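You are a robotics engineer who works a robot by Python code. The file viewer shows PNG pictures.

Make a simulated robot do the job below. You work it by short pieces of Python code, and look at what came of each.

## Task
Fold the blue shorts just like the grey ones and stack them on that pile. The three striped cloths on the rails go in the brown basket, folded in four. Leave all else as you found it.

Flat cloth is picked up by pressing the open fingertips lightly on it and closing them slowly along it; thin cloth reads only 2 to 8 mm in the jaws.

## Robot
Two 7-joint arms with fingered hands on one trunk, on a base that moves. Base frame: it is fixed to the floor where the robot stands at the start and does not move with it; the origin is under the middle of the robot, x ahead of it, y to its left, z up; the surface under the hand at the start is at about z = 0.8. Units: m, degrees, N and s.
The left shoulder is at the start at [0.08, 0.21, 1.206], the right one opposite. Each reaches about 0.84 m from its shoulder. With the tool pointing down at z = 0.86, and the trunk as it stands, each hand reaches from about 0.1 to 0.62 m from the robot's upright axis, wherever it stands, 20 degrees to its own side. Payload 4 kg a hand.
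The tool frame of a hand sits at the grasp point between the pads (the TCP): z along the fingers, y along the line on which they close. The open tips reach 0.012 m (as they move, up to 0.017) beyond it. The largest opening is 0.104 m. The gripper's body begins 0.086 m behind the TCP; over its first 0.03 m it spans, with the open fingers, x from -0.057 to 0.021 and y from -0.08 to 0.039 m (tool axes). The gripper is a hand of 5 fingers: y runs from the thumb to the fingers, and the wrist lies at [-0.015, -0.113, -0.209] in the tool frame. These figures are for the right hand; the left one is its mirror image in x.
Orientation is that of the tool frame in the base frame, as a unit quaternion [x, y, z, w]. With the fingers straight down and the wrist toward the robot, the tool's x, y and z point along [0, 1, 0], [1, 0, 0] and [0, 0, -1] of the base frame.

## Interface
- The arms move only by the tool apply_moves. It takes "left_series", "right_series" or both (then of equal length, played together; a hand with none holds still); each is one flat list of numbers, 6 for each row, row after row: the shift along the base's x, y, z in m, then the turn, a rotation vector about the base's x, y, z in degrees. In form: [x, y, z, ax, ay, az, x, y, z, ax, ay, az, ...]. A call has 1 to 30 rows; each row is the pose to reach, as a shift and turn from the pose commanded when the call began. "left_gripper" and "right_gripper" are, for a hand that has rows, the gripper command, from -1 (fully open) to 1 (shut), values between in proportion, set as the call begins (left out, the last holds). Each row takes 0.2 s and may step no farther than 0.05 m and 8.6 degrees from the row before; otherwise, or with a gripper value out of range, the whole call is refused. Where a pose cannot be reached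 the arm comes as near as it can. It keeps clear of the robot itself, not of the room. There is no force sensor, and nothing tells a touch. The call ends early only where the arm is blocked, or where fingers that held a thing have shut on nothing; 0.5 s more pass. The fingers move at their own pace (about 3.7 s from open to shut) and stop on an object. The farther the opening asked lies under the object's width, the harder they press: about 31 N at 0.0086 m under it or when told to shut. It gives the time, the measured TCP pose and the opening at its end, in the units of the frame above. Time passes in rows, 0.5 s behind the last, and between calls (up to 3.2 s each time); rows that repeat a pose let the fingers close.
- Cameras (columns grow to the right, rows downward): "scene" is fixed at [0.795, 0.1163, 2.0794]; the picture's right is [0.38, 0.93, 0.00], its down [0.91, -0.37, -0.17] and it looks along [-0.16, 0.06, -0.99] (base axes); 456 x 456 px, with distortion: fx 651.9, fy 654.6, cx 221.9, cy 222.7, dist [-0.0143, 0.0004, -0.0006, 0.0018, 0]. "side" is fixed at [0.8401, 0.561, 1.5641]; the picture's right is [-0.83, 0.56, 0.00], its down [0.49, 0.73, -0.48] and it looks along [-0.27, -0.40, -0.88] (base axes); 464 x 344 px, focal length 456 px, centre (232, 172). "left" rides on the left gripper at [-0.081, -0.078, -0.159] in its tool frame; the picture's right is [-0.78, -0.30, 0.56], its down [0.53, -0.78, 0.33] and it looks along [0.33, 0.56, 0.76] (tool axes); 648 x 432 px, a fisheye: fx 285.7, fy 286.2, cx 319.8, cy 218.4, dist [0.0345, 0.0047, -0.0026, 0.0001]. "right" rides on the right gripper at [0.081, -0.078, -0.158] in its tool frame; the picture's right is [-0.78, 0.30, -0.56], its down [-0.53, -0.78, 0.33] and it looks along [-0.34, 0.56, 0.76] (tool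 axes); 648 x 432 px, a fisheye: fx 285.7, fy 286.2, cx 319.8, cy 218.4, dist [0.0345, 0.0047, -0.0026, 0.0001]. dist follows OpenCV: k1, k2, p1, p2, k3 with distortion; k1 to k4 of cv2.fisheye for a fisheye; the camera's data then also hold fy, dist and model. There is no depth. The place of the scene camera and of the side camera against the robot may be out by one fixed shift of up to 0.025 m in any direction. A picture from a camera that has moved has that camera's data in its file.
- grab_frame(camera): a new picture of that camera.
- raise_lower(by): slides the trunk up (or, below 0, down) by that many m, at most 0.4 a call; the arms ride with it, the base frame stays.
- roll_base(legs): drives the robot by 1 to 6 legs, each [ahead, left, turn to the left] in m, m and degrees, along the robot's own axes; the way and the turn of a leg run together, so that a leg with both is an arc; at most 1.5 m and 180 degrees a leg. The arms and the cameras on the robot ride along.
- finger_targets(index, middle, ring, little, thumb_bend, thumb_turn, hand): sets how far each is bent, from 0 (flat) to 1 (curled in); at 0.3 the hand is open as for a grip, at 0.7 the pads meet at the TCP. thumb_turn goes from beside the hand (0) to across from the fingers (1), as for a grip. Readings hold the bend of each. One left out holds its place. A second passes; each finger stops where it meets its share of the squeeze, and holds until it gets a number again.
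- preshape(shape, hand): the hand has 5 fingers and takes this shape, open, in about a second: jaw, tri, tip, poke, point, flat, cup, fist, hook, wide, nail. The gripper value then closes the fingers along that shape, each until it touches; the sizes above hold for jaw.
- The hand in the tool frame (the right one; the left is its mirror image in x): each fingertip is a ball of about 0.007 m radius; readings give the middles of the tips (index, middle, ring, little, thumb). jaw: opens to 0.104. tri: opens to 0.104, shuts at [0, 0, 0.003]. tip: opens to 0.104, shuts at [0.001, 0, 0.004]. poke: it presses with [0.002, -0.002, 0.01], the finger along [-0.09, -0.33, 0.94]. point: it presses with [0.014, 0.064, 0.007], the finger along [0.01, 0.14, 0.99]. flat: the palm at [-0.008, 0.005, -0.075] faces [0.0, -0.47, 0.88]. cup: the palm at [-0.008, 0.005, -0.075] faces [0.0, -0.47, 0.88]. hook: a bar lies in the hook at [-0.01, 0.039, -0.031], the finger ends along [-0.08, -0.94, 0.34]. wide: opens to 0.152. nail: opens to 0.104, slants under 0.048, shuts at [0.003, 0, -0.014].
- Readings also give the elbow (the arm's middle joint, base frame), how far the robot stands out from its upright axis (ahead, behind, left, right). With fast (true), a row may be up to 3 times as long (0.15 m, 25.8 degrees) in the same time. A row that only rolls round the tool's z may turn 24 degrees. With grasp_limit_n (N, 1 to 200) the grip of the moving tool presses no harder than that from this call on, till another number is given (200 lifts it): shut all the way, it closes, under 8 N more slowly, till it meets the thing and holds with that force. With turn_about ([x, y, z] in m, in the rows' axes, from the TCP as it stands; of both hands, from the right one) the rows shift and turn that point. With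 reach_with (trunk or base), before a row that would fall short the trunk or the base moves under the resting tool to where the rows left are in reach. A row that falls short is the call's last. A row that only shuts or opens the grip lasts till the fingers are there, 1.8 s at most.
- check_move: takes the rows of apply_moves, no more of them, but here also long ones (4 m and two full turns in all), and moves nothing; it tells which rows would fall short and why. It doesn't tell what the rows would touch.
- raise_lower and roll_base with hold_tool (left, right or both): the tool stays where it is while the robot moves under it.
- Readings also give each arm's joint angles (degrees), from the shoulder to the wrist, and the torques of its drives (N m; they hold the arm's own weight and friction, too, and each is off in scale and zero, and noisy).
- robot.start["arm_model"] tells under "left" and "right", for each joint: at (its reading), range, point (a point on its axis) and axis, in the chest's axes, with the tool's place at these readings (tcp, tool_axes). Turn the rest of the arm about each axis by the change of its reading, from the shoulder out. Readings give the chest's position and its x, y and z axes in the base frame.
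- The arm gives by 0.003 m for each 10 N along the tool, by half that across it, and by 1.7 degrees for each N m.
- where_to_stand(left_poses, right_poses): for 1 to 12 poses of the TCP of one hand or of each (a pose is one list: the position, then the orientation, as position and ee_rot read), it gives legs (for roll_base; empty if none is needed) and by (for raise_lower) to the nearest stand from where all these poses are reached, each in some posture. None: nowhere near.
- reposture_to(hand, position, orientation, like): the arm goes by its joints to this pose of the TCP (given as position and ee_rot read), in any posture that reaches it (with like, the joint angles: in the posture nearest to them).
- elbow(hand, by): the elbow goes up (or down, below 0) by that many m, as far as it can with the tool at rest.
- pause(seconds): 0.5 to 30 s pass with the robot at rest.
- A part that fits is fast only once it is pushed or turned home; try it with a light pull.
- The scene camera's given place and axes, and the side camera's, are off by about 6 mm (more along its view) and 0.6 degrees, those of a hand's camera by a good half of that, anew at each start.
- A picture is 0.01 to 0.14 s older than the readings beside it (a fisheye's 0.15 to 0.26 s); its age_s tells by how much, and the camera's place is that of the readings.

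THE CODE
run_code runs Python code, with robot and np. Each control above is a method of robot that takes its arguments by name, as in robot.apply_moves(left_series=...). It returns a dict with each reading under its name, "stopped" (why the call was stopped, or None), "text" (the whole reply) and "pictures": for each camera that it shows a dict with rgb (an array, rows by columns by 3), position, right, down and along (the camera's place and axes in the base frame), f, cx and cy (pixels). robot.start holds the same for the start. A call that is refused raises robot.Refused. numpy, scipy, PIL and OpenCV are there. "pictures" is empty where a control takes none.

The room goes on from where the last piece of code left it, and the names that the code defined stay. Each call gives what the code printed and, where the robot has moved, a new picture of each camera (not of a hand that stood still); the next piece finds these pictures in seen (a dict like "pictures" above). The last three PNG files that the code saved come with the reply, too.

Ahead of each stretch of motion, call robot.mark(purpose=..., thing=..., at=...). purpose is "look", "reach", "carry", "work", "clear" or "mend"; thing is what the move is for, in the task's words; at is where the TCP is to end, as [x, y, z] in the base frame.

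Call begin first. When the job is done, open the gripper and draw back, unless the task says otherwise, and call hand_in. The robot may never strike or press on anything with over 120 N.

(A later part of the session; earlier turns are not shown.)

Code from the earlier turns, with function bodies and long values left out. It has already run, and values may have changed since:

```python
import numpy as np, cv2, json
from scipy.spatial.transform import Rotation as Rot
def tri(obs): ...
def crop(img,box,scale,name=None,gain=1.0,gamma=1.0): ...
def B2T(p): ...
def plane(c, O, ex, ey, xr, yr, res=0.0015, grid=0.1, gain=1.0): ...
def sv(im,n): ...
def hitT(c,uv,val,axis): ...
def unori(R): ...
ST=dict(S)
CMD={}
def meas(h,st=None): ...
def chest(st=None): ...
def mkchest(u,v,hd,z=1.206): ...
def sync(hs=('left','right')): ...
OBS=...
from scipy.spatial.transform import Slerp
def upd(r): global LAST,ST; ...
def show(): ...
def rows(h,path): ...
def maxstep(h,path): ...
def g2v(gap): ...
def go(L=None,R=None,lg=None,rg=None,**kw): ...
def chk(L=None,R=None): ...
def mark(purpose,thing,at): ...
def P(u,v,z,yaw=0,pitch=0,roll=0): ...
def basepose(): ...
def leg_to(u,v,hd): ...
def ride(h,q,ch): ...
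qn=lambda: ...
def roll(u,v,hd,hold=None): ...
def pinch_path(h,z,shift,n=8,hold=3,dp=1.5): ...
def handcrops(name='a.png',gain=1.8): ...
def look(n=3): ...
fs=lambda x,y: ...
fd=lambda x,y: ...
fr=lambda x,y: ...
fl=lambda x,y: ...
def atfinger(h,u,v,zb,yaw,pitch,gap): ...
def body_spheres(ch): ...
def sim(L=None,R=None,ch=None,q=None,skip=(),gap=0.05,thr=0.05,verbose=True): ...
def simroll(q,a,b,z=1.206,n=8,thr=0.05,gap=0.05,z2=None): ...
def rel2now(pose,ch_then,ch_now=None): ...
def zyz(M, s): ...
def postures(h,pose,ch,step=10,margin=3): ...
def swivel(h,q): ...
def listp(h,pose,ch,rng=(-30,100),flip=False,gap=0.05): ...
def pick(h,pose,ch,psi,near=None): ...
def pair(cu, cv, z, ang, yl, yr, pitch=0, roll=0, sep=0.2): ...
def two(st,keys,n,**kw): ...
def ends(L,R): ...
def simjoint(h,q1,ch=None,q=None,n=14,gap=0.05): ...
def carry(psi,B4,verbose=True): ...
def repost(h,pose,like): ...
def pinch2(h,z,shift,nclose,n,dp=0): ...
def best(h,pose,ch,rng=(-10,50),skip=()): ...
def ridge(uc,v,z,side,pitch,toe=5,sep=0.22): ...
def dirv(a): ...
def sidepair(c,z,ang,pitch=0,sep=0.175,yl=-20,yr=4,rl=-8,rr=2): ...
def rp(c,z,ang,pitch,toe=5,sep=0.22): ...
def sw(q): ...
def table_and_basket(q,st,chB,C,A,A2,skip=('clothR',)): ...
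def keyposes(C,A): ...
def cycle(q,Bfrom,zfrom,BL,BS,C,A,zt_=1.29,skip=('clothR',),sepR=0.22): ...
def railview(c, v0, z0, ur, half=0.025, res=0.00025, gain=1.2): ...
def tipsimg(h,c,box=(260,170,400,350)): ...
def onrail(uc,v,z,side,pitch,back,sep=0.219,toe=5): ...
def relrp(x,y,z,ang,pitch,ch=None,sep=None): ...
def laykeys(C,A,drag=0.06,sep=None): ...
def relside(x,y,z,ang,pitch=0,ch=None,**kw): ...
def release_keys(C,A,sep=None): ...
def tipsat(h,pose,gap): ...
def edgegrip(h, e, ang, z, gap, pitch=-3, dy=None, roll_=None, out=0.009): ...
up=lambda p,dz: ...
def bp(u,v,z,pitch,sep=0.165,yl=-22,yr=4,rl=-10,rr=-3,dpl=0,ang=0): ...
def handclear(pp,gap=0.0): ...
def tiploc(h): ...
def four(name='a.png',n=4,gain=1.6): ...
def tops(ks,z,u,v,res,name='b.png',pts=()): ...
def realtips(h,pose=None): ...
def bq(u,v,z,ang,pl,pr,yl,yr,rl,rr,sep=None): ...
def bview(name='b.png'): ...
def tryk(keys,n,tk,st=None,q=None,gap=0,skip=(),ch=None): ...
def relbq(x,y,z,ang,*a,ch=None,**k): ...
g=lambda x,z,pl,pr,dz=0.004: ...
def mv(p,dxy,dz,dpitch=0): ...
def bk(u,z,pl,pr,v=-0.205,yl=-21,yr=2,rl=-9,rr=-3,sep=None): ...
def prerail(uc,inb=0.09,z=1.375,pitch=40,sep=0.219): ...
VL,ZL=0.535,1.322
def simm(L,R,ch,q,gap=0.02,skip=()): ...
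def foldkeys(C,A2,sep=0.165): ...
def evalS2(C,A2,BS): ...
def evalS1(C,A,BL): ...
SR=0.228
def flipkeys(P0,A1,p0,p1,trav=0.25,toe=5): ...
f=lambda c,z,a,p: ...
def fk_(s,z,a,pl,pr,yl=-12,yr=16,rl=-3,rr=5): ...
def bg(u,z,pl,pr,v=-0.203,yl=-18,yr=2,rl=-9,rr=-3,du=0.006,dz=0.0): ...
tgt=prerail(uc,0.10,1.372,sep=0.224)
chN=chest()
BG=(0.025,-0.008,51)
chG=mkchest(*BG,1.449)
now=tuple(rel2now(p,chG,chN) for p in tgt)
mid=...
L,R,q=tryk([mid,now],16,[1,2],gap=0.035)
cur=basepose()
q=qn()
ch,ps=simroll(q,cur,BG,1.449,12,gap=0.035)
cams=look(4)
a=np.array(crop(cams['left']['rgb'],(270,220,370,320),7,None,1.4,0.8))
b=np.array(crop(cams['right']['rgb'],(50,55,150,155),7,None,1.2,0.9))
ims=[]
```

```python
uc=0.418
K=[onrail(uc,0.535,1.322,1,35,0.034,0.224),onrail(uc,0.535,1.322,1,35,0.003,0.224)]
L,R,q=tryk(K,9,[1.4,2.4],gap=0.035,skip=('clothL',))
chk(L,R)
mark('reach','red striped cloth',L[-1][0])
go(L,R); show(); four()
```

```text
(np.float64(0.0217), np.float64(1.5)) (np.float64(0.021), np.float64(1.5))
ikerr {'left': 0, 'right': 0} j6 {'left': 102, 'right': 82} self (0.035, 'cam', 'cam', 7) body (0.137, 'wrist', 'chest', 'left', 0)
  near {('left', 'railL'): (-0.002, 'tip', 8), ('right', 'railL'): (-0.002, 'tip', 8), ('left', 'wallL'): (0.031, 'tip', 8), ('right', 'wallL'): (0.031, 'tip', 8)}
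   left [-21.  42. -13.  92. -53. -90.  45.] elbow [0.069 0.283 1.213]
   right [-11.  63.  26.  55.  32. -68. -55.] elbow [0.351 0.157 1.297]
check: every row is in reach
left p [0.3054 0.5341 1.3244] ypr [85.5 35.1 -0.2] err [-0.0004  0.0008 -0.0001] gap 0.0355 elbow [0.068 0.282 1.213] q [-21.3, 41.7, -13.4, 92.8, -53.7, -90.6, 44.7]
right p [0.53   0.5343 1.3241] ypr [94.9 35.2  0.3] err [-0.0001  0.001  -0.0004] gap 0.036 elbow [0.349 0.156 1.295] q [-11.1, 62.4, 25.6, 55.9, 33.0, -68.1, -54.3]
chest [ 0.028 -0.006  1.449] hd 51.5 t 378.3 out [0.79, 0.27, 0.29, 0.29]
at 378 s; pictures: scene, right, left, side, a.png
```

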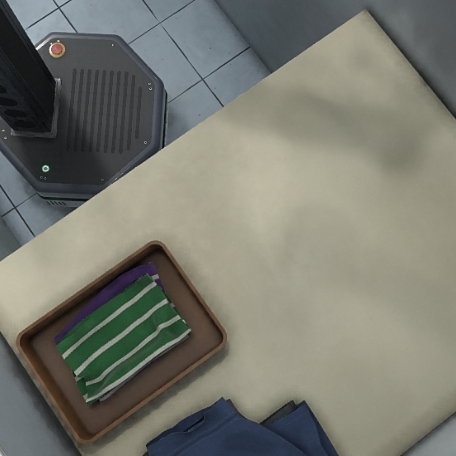

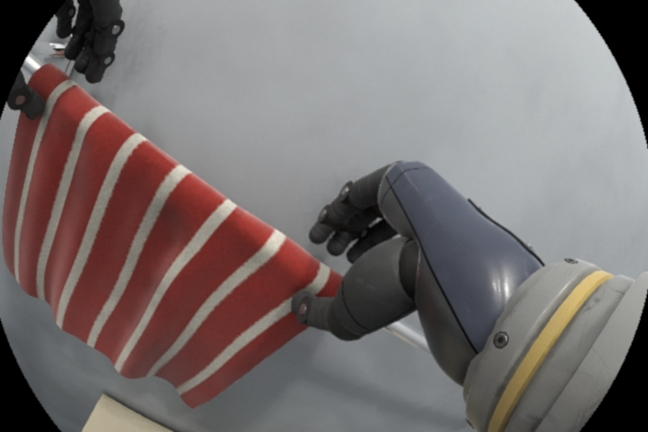

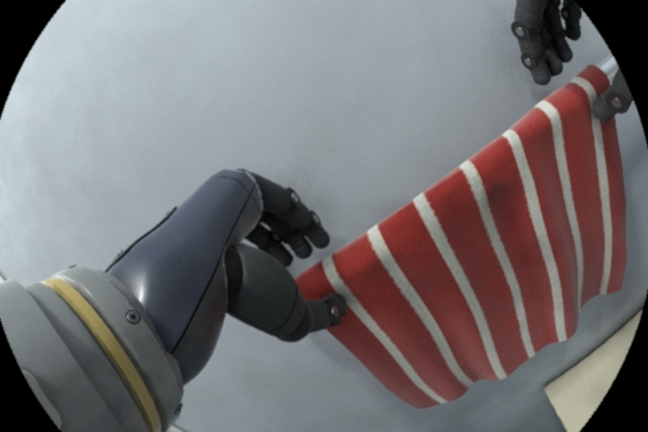

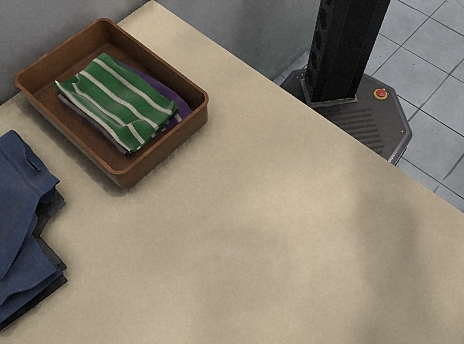

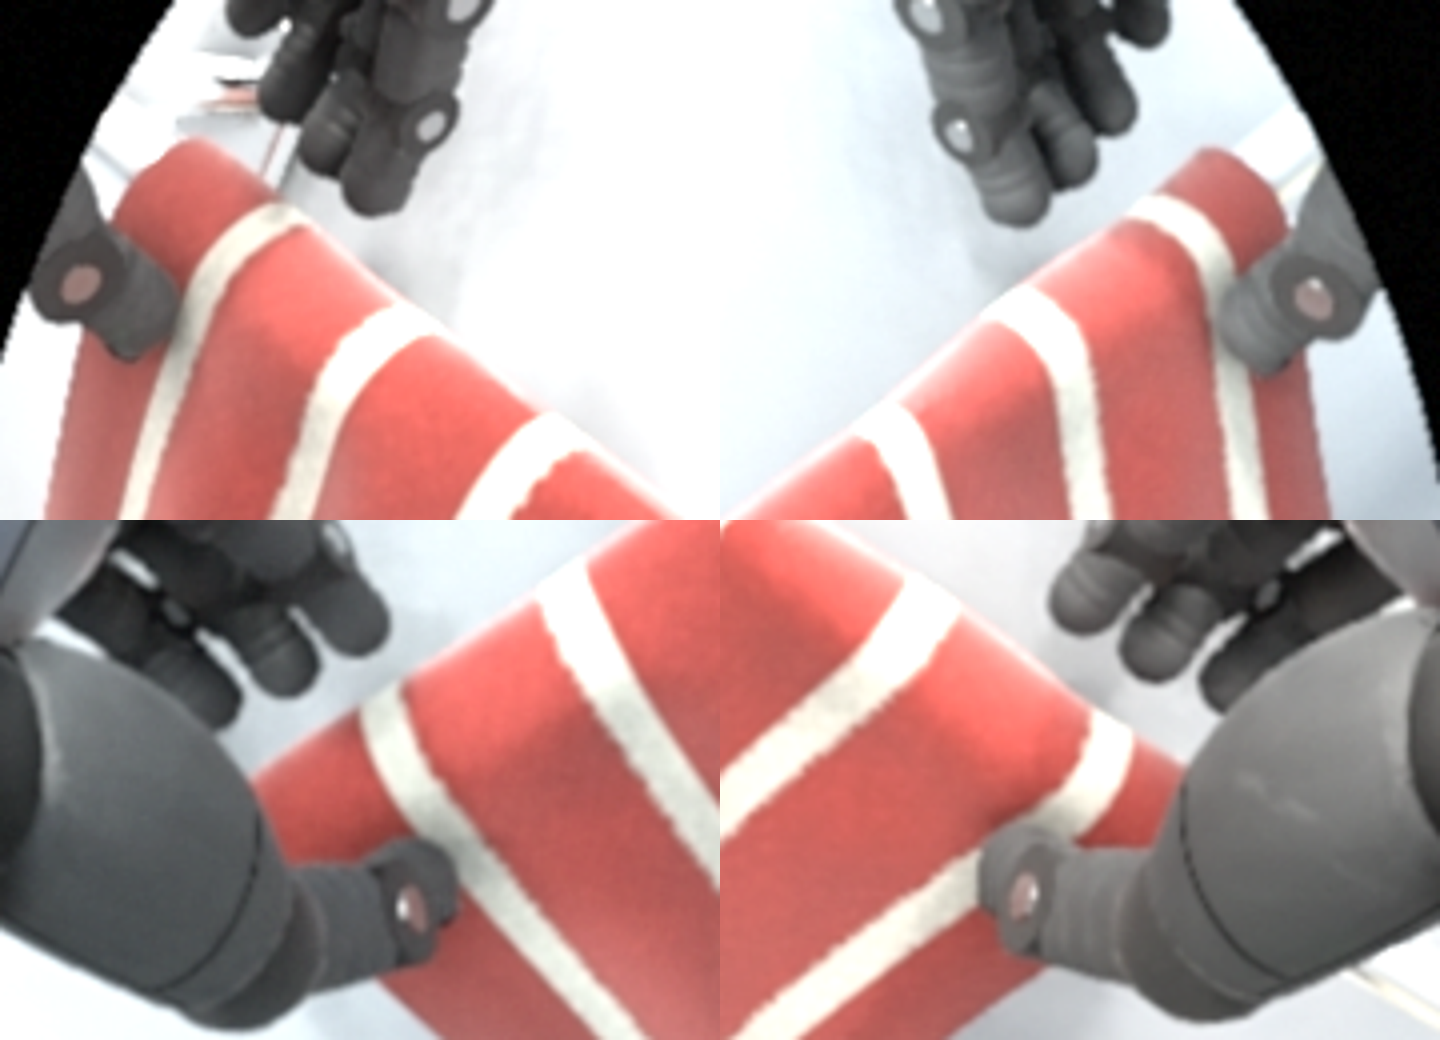

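```python
a=onrail(uc,0.535,1.322,1,35,0.003,0.224)
mark('reach','red striped cloth',a[0][0])
go([a[0]]*2,[a[1]]*2,0,0,grasp_limit_n=8); print(ST['left_finger_gap'],ST['right_finger_gap'],ST['time_s'])
bs=np.linspace(0.003,0.019,6)[1:]
PP=[onrail(uc,0.535,1.322,1,35,b,0.224) for b in bs]
go([p[0] for p in PP],[p[1] for p in PP]); show(); print(ST['left_fingertips'],ST['right_fingertips']); four()
```

```text
0.0032 0.0 380.7
left p [0.3049 0.5245 1.3375] ypr [85.2 34.9  0.1] err [-0.0001  0.0004 -0.0001] gap 0.0025 elbow [0.075 0.282 1.218] q [-22.2, 43.3, -13.6, 93.8, -53.9, -92.9, 42.8]
right p [0.5311 0.5247 1.3376] ypr [94.8 35.2  0.2] err [0.0001 0.0005 0.    ] gap 0.0 elbow [0.351 0.156 1.296] q [-10.7, 62.8, 25.4, 58.3, 32.6, -70.5, -52.7]
chest [ 0.028 -0.006  1.449] hd 51.5 t 382.9 out [0.77, 0.27, 0.29, 0.29]
[[-0.0071, 0.0062, 0.0039], [0.0108, 0.0067, 0.004], [0.0273, 0.0034, -0.0005], [0.0431, 0.0035, -0.0119], [-0.0012, -0.0091, 0.0021]] [[0.0067, 0.005, 0.0037], [-0.0109, 0.0044, 0.0048], [-0.0272, 0.0017, -0.0007], [-0.0431, 0.001, -0.0126], [0.0005, -0.01, 0.0027]]
at 384 s; pictures: scene, right, left, side, a.png
```

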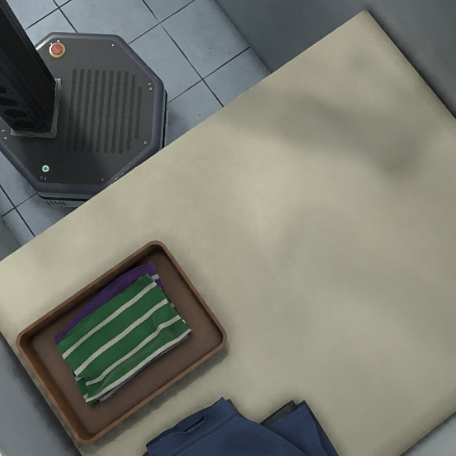

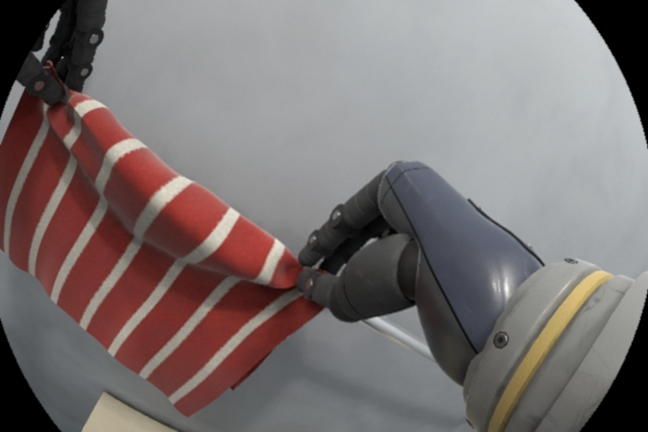

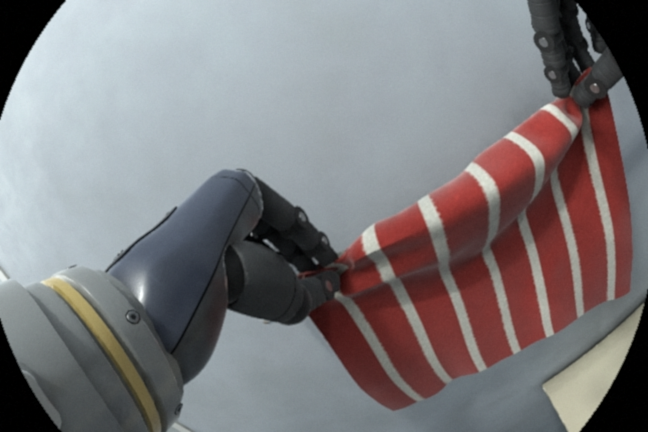

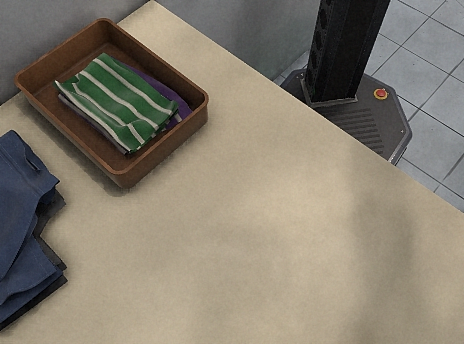

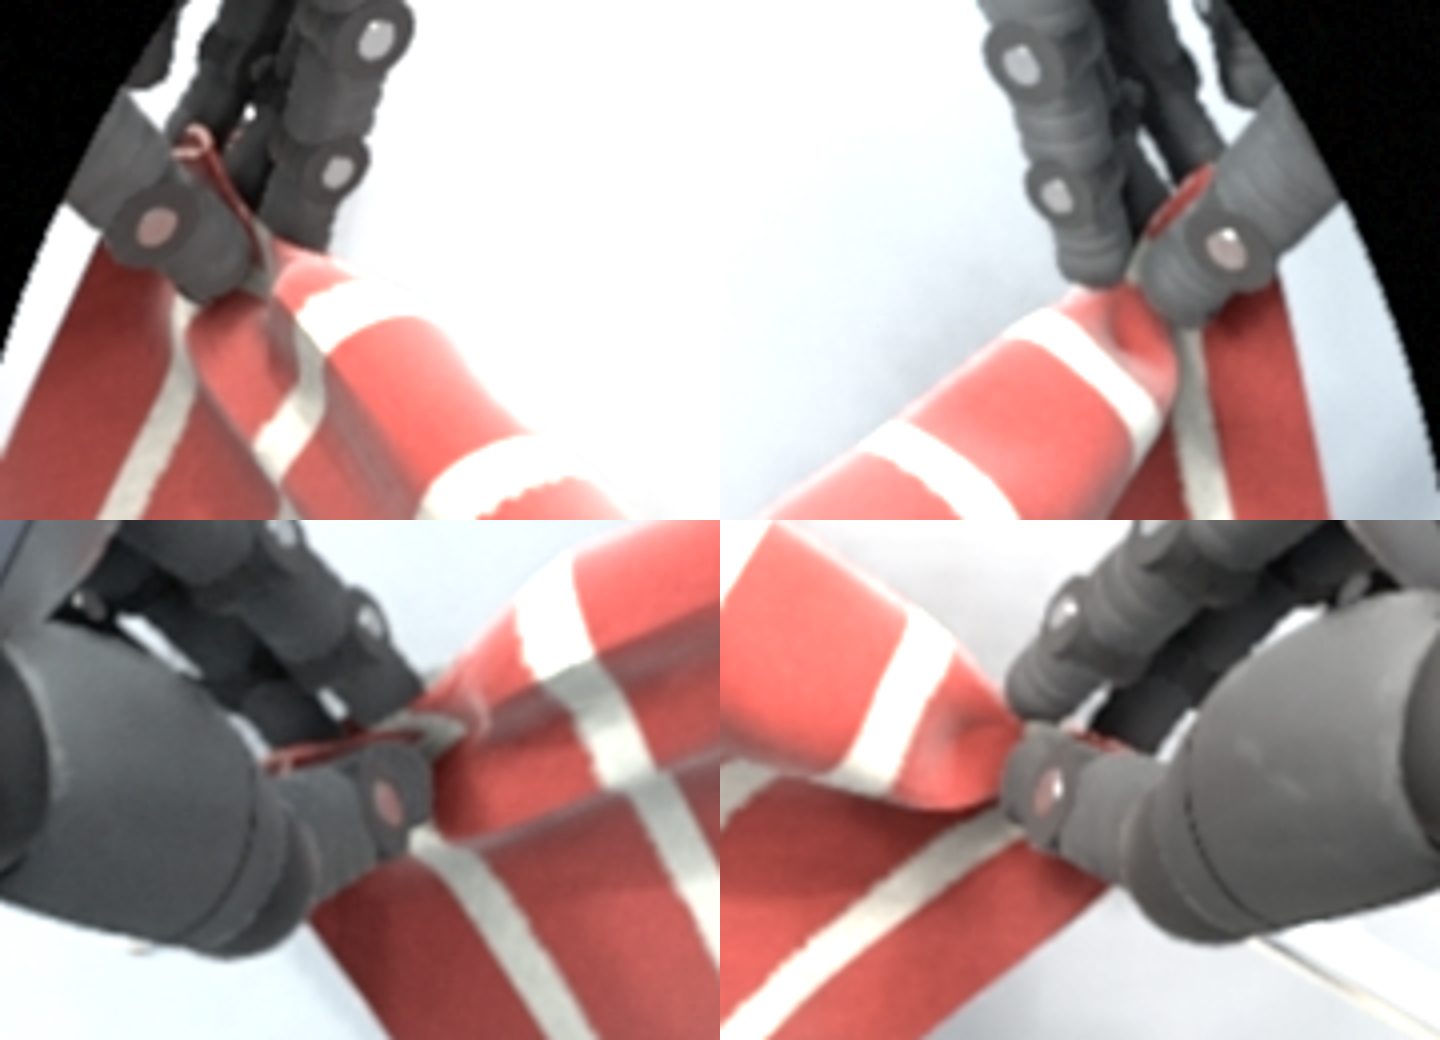

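```python
K=[onrail(uc,0.535,1.322,1,35,0.055,0.225),ridge(uc,VL-0.105,1.41,1,38,5,0.228)]
L,R,q=tryk(K,10,[1.2,3],gap=0,skip=('clothL',))
mark('carry','red striped cloth',L[-1][0])
go(L,R,grasp_limit_n=200); show(); print(ST['left_fingertips'],ST['right_fingertips']); four()
```

```text
(np.float64(0.0198), np.float64(0.8)) (np.float64(0.0198), np.float64(0.8))
ikerr {'left': 0, 'right': 0} j6 {'left': 108, 'right': 88} self (0.037, 'cam', 'cam', 0) body (0.116, 'wrist', 'chest', 'left', 9)
  near {('left', 'railL'): (-0.002, 'tip', 0), ('right', 'railL'): (-0.002, 'tip', 0)}
   left [ -32.   52.  -19.   98.  -63. -108.   36.] elbow [0.121 0.265 1.249]
   right [ -7.  62.  27.  78.  35. -88. -45.] elbow [0.366 0.147 1.291]
left p [0.3034 0.4308 1.4095] ypr [85.  37.7  0. ] err [-0.0006  0.0008 -0.0005] gap 0.0 elbow [0.122 0.242 1.244] q [-37.6, 50.7, -12.4, 98.3, -67.2, -104.9, 34.2]
right p [0.5322 0.4305 1.4101] ypr [94.8 37.9  0.1] err [0.0002 0.0005 0.0001] gap 0.0 elbow [0.362 0.148 1.292] q [-7.8, 61.9, 28.0, 79.2, 34.1, -88.9, -45.3]
chest [ 0.028 -0.006  1.449] hd 51.5 t 386.9 out [0.7, 0.27, 0.3, 0.34]
[[-0.0066, 0.006, 0.0048], [0.0075, 0.0059, 0.0042], [0.0274, -0.0013, -0.002], [0.0423, 0.0013, -0.0128], [-0.0025, -0.0076, 0.0031]] [[0.0057, 0.0055, 0.0044], [-0.0078, 0.0047, 0.0052], [-0.0262, -0.0053, -0.0014], [-0.0431, 0.001, -0.0126], [0.0017, -0.0096, 0.0031]]
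at 388 s; pictures: scene, right, left, side, a.png
```

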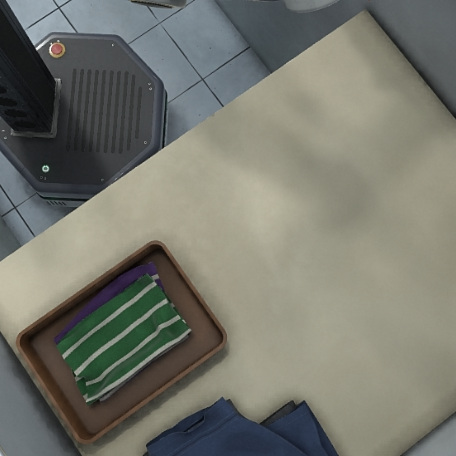

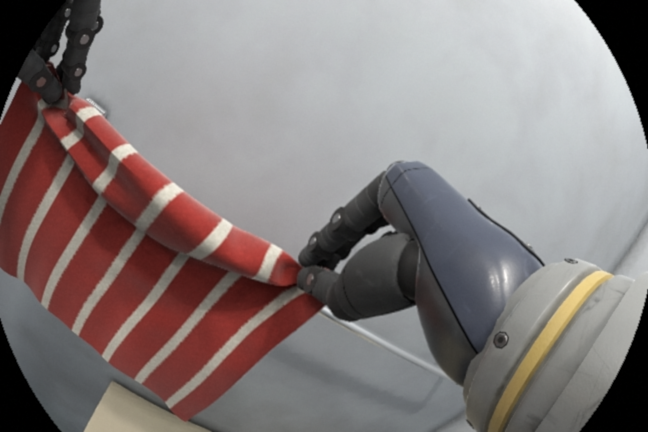

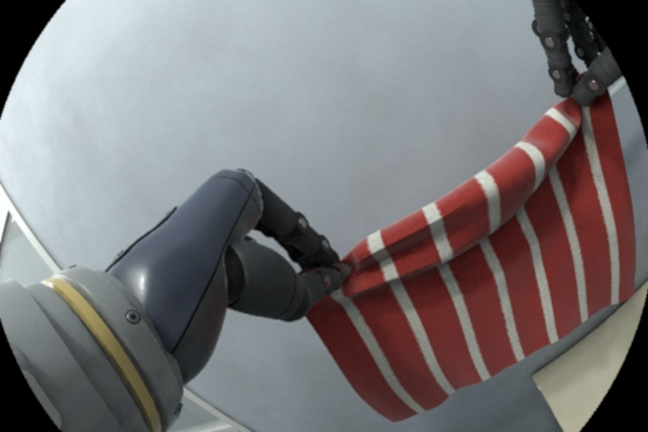

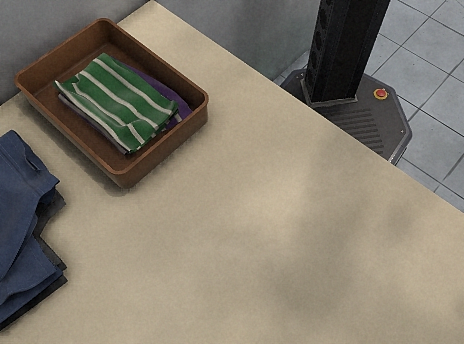

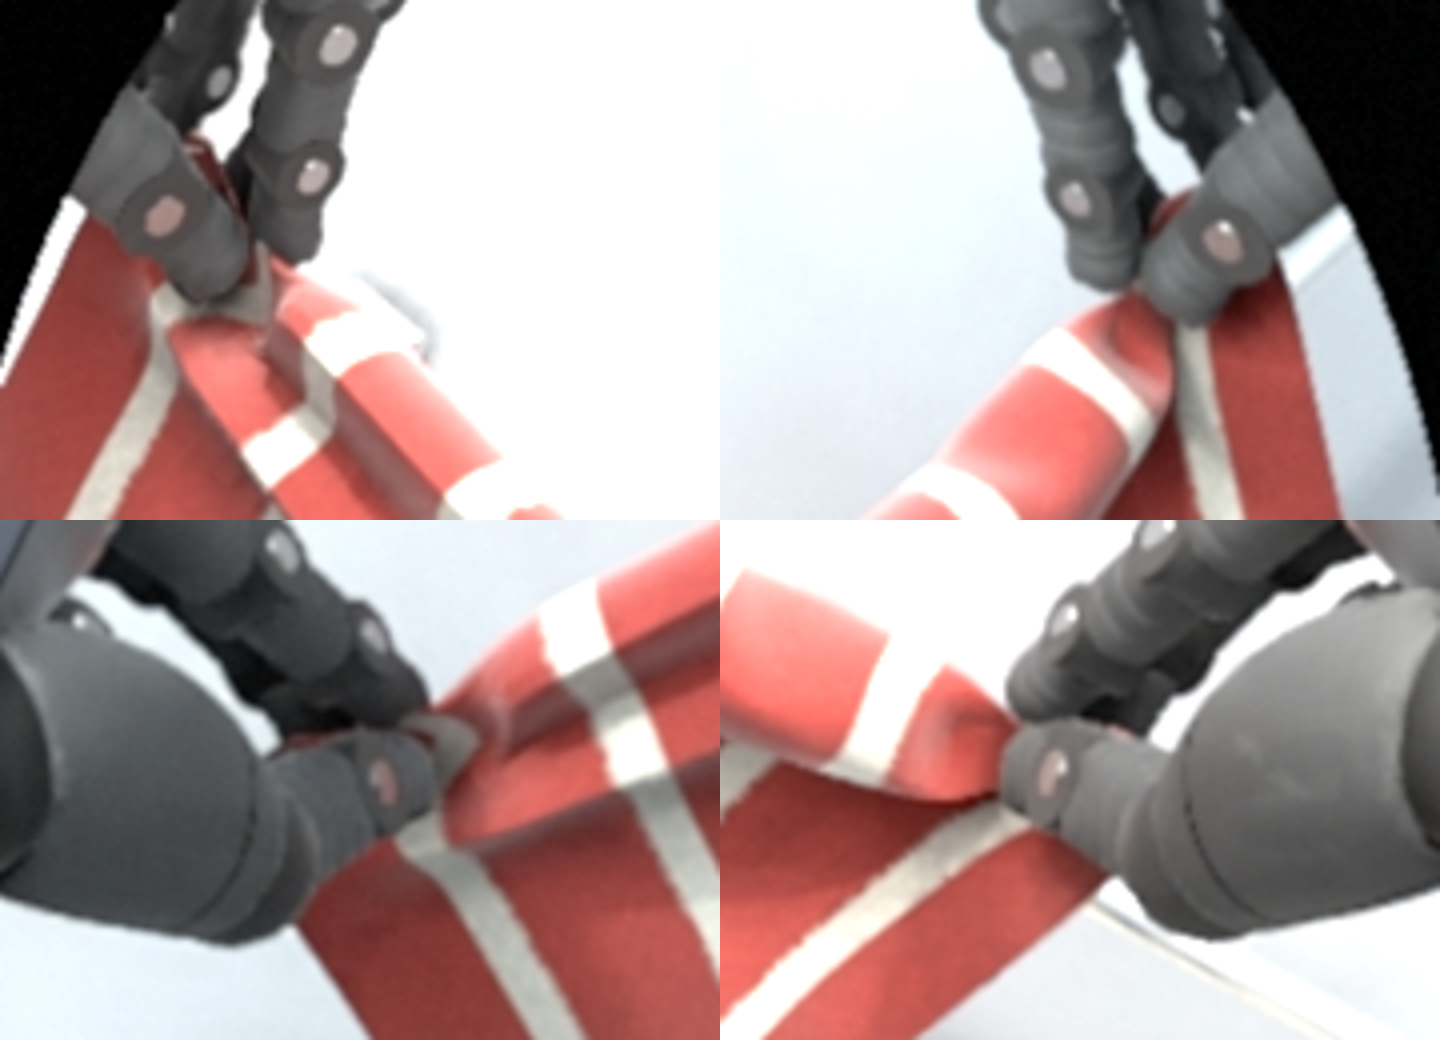

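```python
OBS.pop('clothL',None)
BL=(0.30,-0.035,40); chL=mkchest(*BL,1.289); chN=chest()
P0=np.array([0.712,0.145]); d=dirv(74)
hang=rp(P0,1.075,70,33,6,SR)
now=tuple(rel2now(p,chL,chN) for p in hang)
print([(p[0].round(3),unori(p[1]).round()) for p in now])
mid=rp((0.41,0.325),1.385,86,36,5.5,SR)
L,R,q=tryk([mid,now],14,[1,2.2],gap=0)
chk(L,R)
cur=basepose()
simroll(q,cur,BL,1.449,10,gap=0)
KL=[rp(P0+0.012*d,1.028,70,32,6,SR),rp(P0+0.075*d,0.99,72,30,6,SR),rp(P0+0.16*d,0.925,74,24,6,SR),rp(P0+0.245*d,0.826,75,18,6,SR)]
tryk(KL,20,[1,2,3,4.3],st={'left':hang[0],'right':hang[1]},q=q,ch=chL);
```

```text
[(array([0.283, 0.269, 1.234]), array([75., 33.,  0.])), (array([0.508, 0.235, 1.234]), array([87., 33.,  0.]))]
(np.float64(0.0301), np.float64(1.2)) (np.float64(0.0319), np.float64(1.0))
ikerr {'left': 0, 'right': 0} j6 {'left': 112, 'right': 105} self (0.006, 'wrist', 'upper', 11) body (0.014, 'wrist', 'chest', 'left', 8)
  near {}
   left [ -61.   21.  -13.  104.  -73. -110.   60.] elbow [0.003 0.173 1.163]
   right [ -8.  21.  46. 111.  51. -95. -55.] elbow [0.277 0.011 1.164]
check: every row is in reach
roll near {} {'left': (array([0.605, 0.184, 1.235]), array([64., 33., -0.])), 'right': (array([0.819, 0.106, 1.235]), array([76., 33.,  0.]))}
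ikerr {'left': 0, 'right': 0} j6 {'left': 109, 'right': 94} self (0.009, 'wrist', 'upper', 0) body (0.058, 'wrist', 'chest', 'left', 0)
  near {}
   left [-32.  19.   6.  66. -54. -59.  73.] elbow [0.302 0.183 0.999]
   right [ -7.  51.  35.  20.  33. -42. -85.] elbow [0.639 0.023 1.087]
at 388 s; pictures: scene, side
```

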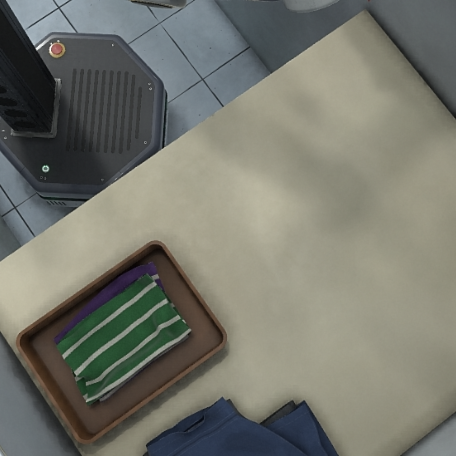

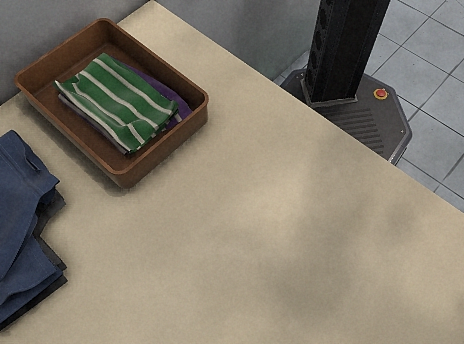

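```python
hang=rp(P0,1.06,70,31,6,SR)
now=tuple(rel2now(p,chL,chN) for p in hang)
for m_ in [((0.43,0.345),1.33,85,33),((0.44,0.35),1.31,84,32),((0.45,0.34),1.31,83,32)]:
    mid=rp(*m_,5.5,SR)
    L,R,q=tryk([mid,now],14,[1.1,2.2],gap=0)
```

```text
(np.float64(0.0288), np.float64(1.7)) (np.float64(0.0313), np.float64(1.5))
ikerr {'left': 0, 'right': 0} j6 {'left': 111, 'right': 97} self (0.014, 'wrist', 'upper', 13) body (0.059, 'wrist', 'chest', 'left', 9)
  near {}
   left [ -54.   21.  -21.  103.  -68. -112.   62.] elbow [0.002 0.187 1.163]
   right [ -7.  19.  43. 110.  50. -94. -56.] elbow [0.275 0.003 1.161]
(np.float64(0.0284), np.float64(2.0)) (np.float64(0.0309), np.float64(1.8))
ikerr {'left': 0, 'right': 0} j6 {'left': 111, 'right': 95} self (0.014, 'wrist', 'upper', 13) body (0.063, 'wrist', 'chest', 'left', 13)
  near {}
   left [ -55.   21.  -20.  103.  -68. -112.   62.] elbow [0.002 0.186 1.163]
   right [ -6.  19.  43. 110.  50. -94. -56.] elbow [0.275 0.002 1.161]
(np.float64(0.0283), np.float64(2.2)) (np.float64(0.0312), np.float64(2.0))
ikerr {'left': 0, 'right': 0} j6 {'left': 111, 'right': 96} self (0.014, 'wrist', 'upper', 13) body (0.063, 'wrist', 'chest', 'left', 13)
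  near {}
   left [ -55.   21.  -20.  103.  -68. -112.   62.] elbow [0.002 0.186 1.163]
   right [ -6.  19.  43. 110.  50. -94. -56.] elbow [0.275 0.002 1.161]
at 388 s; pictures: none, as the robot has not moved
```

```python
hang=rp(P0,1.06,70,29,6,SR)
now=tuple(rel2now(p,chL,chN) for p in hang)
mid=rp((0.44,0.35),1.32,84,32,5.5,SR)
L,R,q=tryk([mid,now],14,[1.15,2.2],gap=0)
mark('carry','red striped cloth',hang[0][0])
r=go(L,R); show()
if not r.get('stopped') and np.linalg.norm(meas('left')[0]-CMD['left'][0])<0.005:
    simroll(qn(),basepose(),BL,1.449,10,gap=0)
    roll(*BL)
    upd(robot.raise_lower(by=1.289-chest()[0][2])); sync(); show()
cams=look(4)
sv(np.array(crop(cams['side']['rgb'],(130,60,464,344),3.5,None,1.3,0.8)),'a.png')
```

```text
(np.float64(0.0293), np.float64(1.9)) (np.float64(0.0313), np.float64(1.8))
ikerr {'left': 0, 'right': 0} j6 {'left': 112, 'right': 97} self (0.016, 'wrist', 'upper', 13) body (0.06, 'wrist', 'chest', 'left', 13)
  near {}
   left [ -55.   22.  -19.  104.  -67. -112.   61.] elbow [0.006 0.186 1.164]
   right [ -6.  20.  42. 110.  48. -95. -55.] elbow [0.279 0.007 1.163]
left p [0.282  0.2692 1.2189] ypr [75.6 28.7  0.4] err [-0.0006  0.0004 -0.0004] gap 0.0 elbow [0.002 0.179 1.164] q [-58.3, 21.5, -15.2, 103.5, -68.0, -111.7, 60.8]
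right p [0.5079 0.2351 1.2186] ypr [87.7 28.9  0.1] err [-0.0002 -0.0002 -0.0002] gap 0.0 elbow [0.277 0.005 1.163] q [-5.2, 20.2, 41.2, 109.9, 48.4, -95.4, -54.7]
chest [ 0.027 -0.008  1.45 ] hd 51.5 t 391.2 out [0.53, 0.27, 0.3, 0.42]
roll near {} {'left': (array([0.604, 0.183, 1.22 ]), array([64., 29.,  0.])), 'right': (array([0.818, 0.105, 1.22 ]), array([76., 29., -0.]))}
left p [0.6077 0.1891 1.0588] ypr [64.1 28.7  0.4] err [0. 0. 0.] gap 0.0 elbow [0.316 0.156 1.003] q [-58.2, 21.5, -15.3, 103.7, -68.1, -111.8, 60.7]
right p [0.8221 0.1102 1.0583] ypr [76.  29.   0.2] err [0. 0. 0.] gap 0.0 elbow [ 0.552 -0.069  1.002] q [-5.2, 20.2, 41.3, 110.0, 48.4, -95.5, -54.6]
chest [ 0.303 -0.032  1.289] hd 40.0 t 396.0 out [0.52, 0.27, 0.3, 0.42]
at 397 s; pictures: scene, right, left, side, a.png
```

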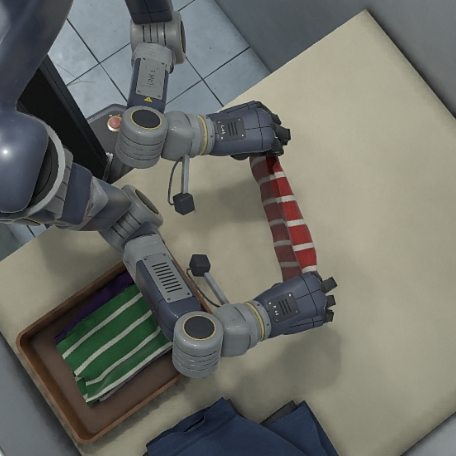

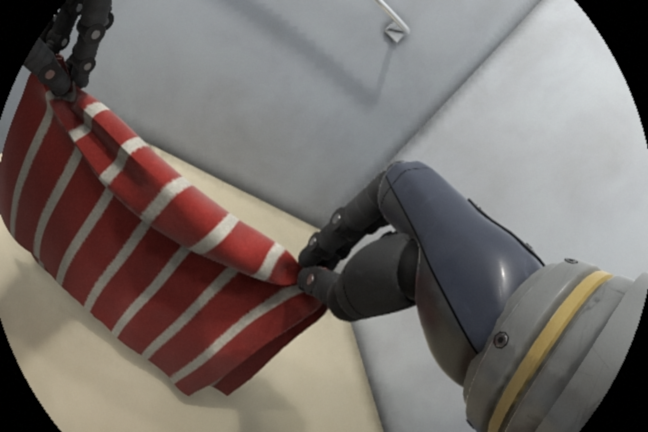

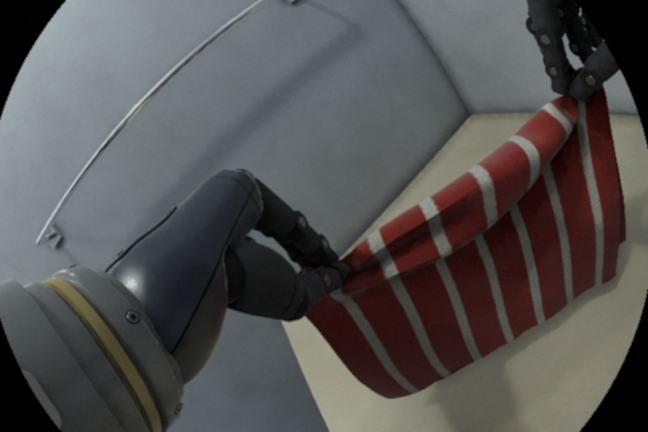

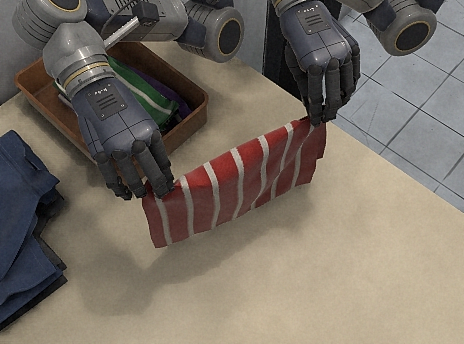

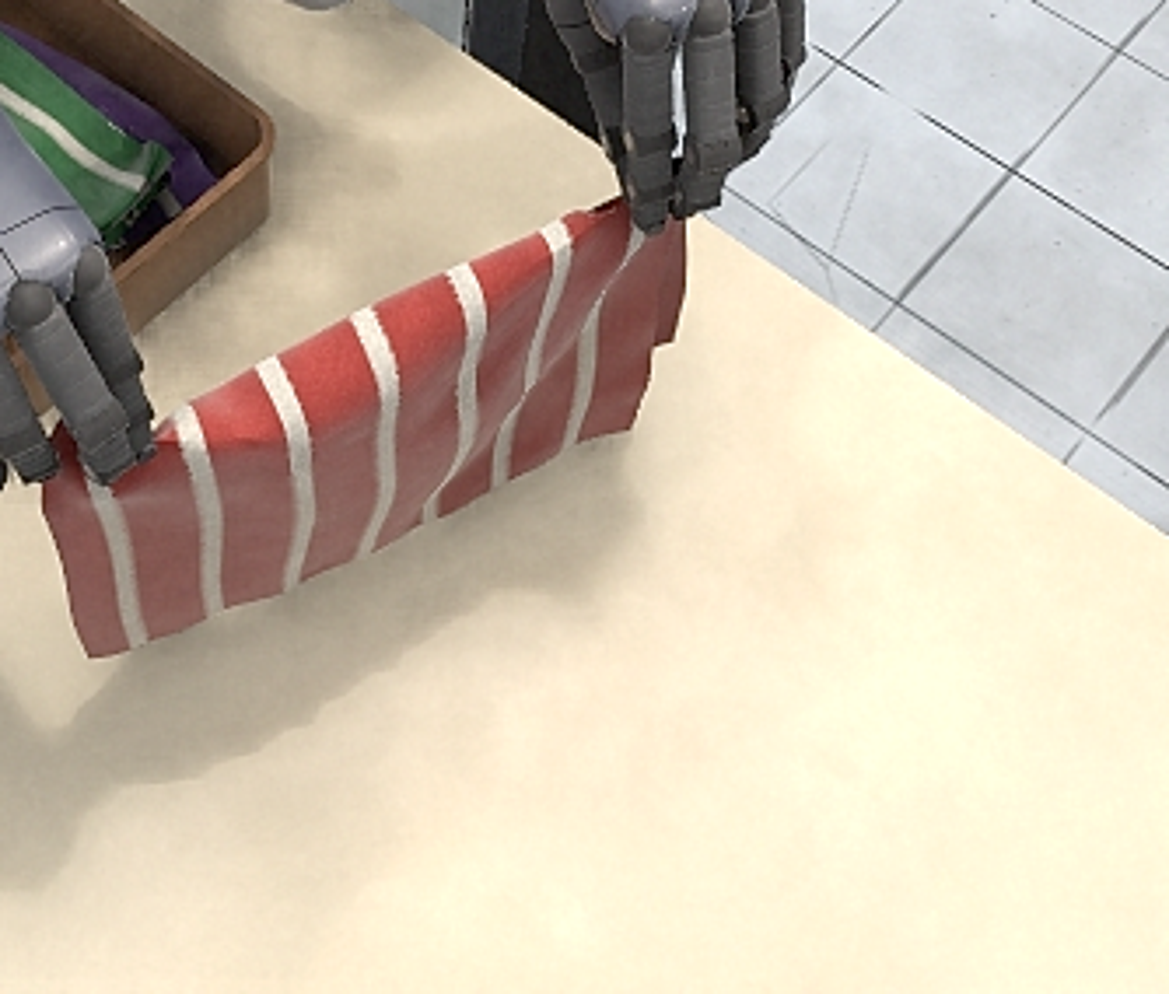

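```python
for nm,obs in {'frontR':[(cams['right'],(188,395)),(cams['left'],(614,278))],
 'backR':[(cams['right'],(227,395)),(cams['left'],(626,239)),(cams['side'],(155.5,248))],
 'frontL':[(cams['left'],(393,399)),(cams['side'],(322,157.5))]}.items():
    p,e=tri(obs); print(nm,B2T(p).round(3),e)
for z in (0.83,0.84,0.85,0.86): print(z,hitT(cams['side'],(310.5,182.5),z,2).round(3))
a=np.array(crop(cams['left']['rgb'],(300,180,648,432),2.5,None,1.8,0.8)); b=np.array(crop(cams['right']['rgb'],(0,180,348,432),2.5,None,1.8,0.8))
sv(np.hstack([a,b]),'a.png')
```

```text
frontR [0.815 0.091 0.823] [0.0005, 0.0005]
backR [0.856 0.091 0.845] [0.0007, 0.0009, 0.0016]
frontL [0.552 0.194 0.874] [0.0009, 0.0009]
0.83 [0.581 0.201 0.83 ]
0.84 [0.586 0.203 0.84 ]
0.85 [0.591 0.205 0.85 ]
0.86 [0.597 0.207 0.86 ]
at 397 s; pictures: a.png
```

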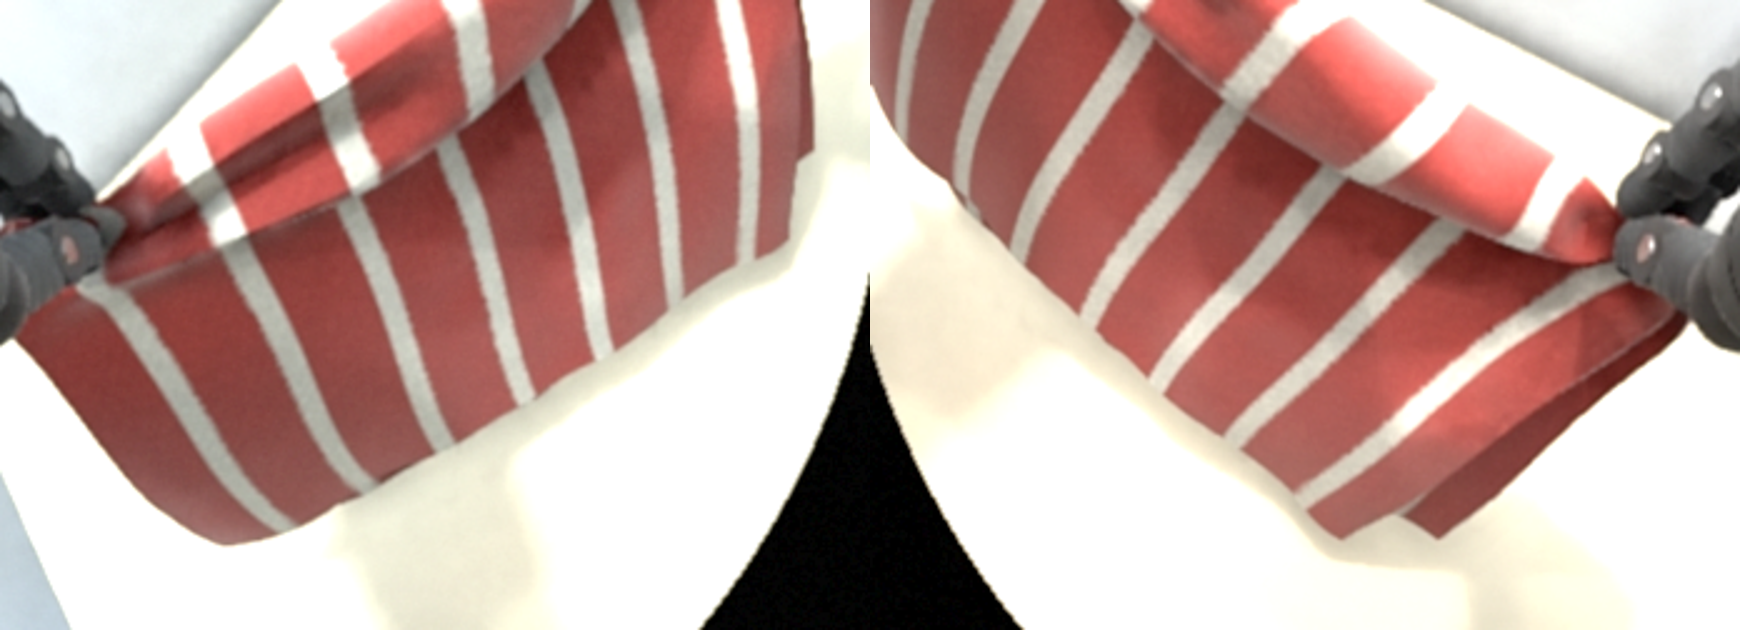

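```python
cams=look(8)
a=np.array(crop(cams['right']['rgb'],(0,30,180,210),4.5,None,1.9,0.75)); b=np.array(crop(cams['left']['rgb'],(270,190,450,370),4.5,None,2.0,0.75))
sv(np.hstack([a,b]),'a.png')
a=np.array(crop(cams['side']['rgb'],(235,100,345,210),7,None,1.5,0.8)); b=np.array(crop(cams['scene']['rgb'],(205,130,360,285),770/155,None,1.4,0.8))
sv(np.hstack([a[:769],b[:769]]),'b.png')
```

```text
at 397 s; pictures: a.png, b.png
```

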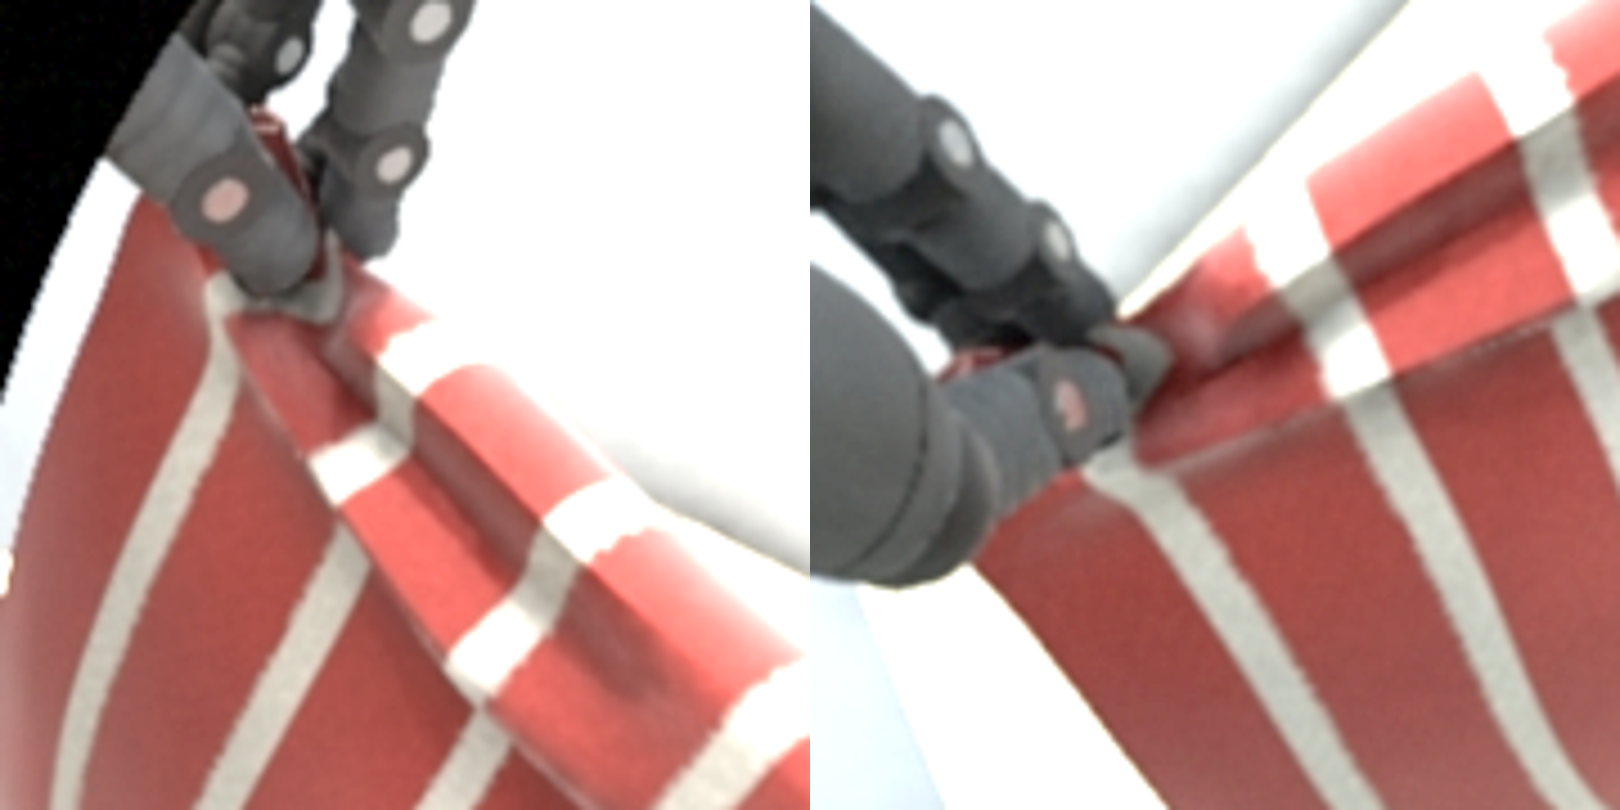

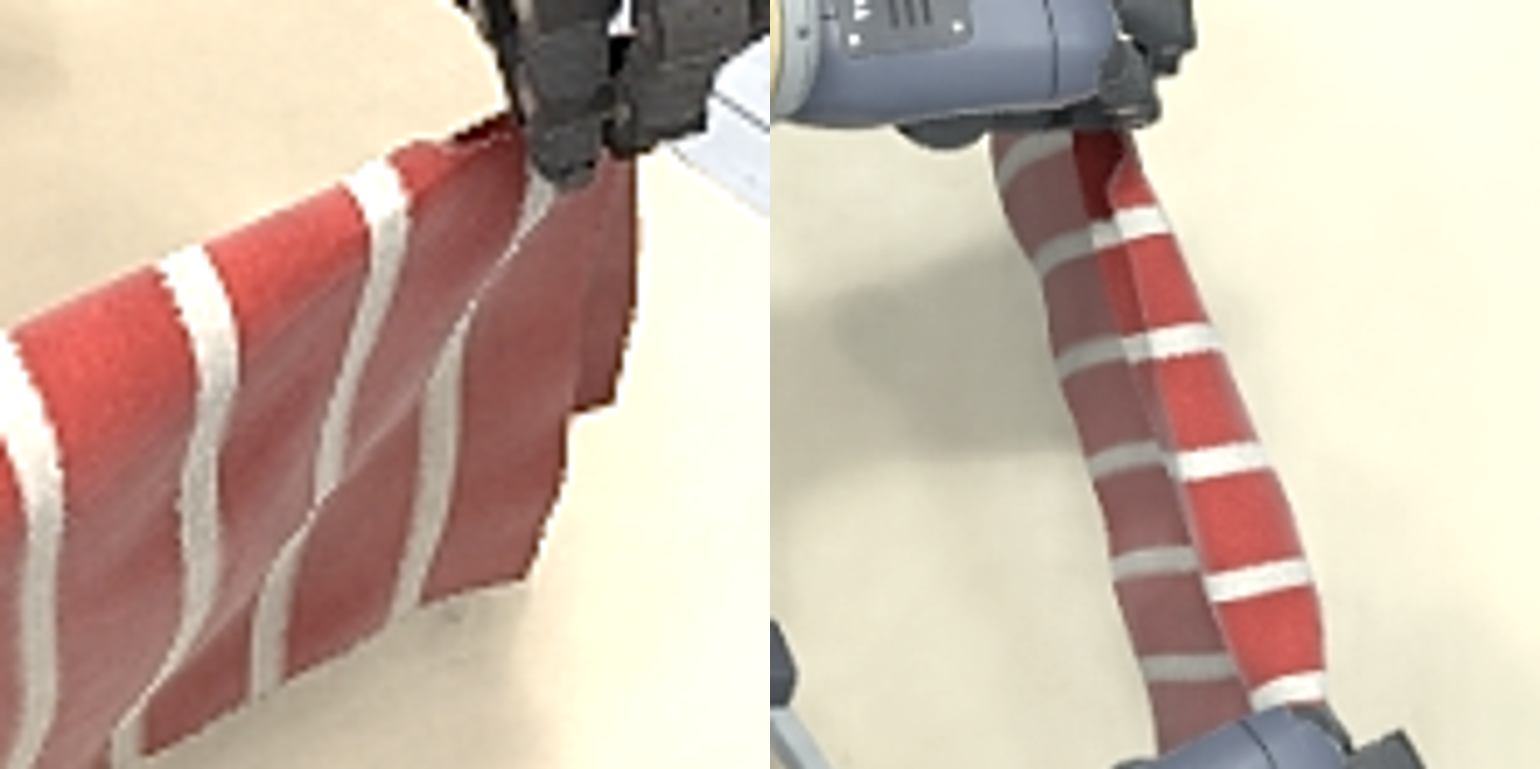

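```python
KL=[rp(P0+0.028*d,1.03,70,29,6,SR),rp(P0+0.088*d,0.99,72,28,6,SR),rp(P0+0.168*d,0.925,74,24,6,SR),rp(P0+0.248*d,0.826,75,18,6,SR)]
L,R,q=tryk(KL,20,[1,2,3,4.3])
chk(L,R)
mark('work','red striped cloth',L[-1][0])
go(L,R); show()
cams=look(4)
tops(['scene','side','left','right'],0.805,(0.98,0.52),(0.5,0.04),0.001)
```

```text
(np.float64(0.0348), np.float64(1.5)) (np.float64(0.0368), np.float64(1.5))
ikerr {'left': 0, 'right': 0} j6 {'left': 111, 'right': 94} self (0.019, 'wrist', 'upper', 0) body (0.063, 'wrist', 'chest', 'left', 0)
  near {}
   left [-30.  18.   3.  67. -53. -60.  74.] elbow [0.301 0.191 0.998]
   right [ -7.  50.  32.  21.  35. -42. -84.] elbow [0.64  0.023 1.082]
check: every row is in reach
left p [0.67   0.4132 0.8258] ypr [68.9 17.9  0.2] err [-0.0002  0.0003 -0.0002] gap 0.0 elbow [0.298 0.192 0.997] q [-29.4, 17.7, 1.6, 67.4, -52.7, -60.3, 73.8]
right p [0.8905 0.3554 0.8252] ypr [80.9 17.9  0.1] err [-0.      0.0015 -0.0008] gap 0.0 elbow [0.637 0.022 1.078] q [-7.0, 48.8, 29.2, 23.1, 36.8, -42.6, -82.3]
chest [ 0.304 -0.03   1.289] hd 40.0 t 401.1 out [0.74, 0.27, 0.3, 0.28]
at 401 s; pictures: scene, right, left, side, b.png
```

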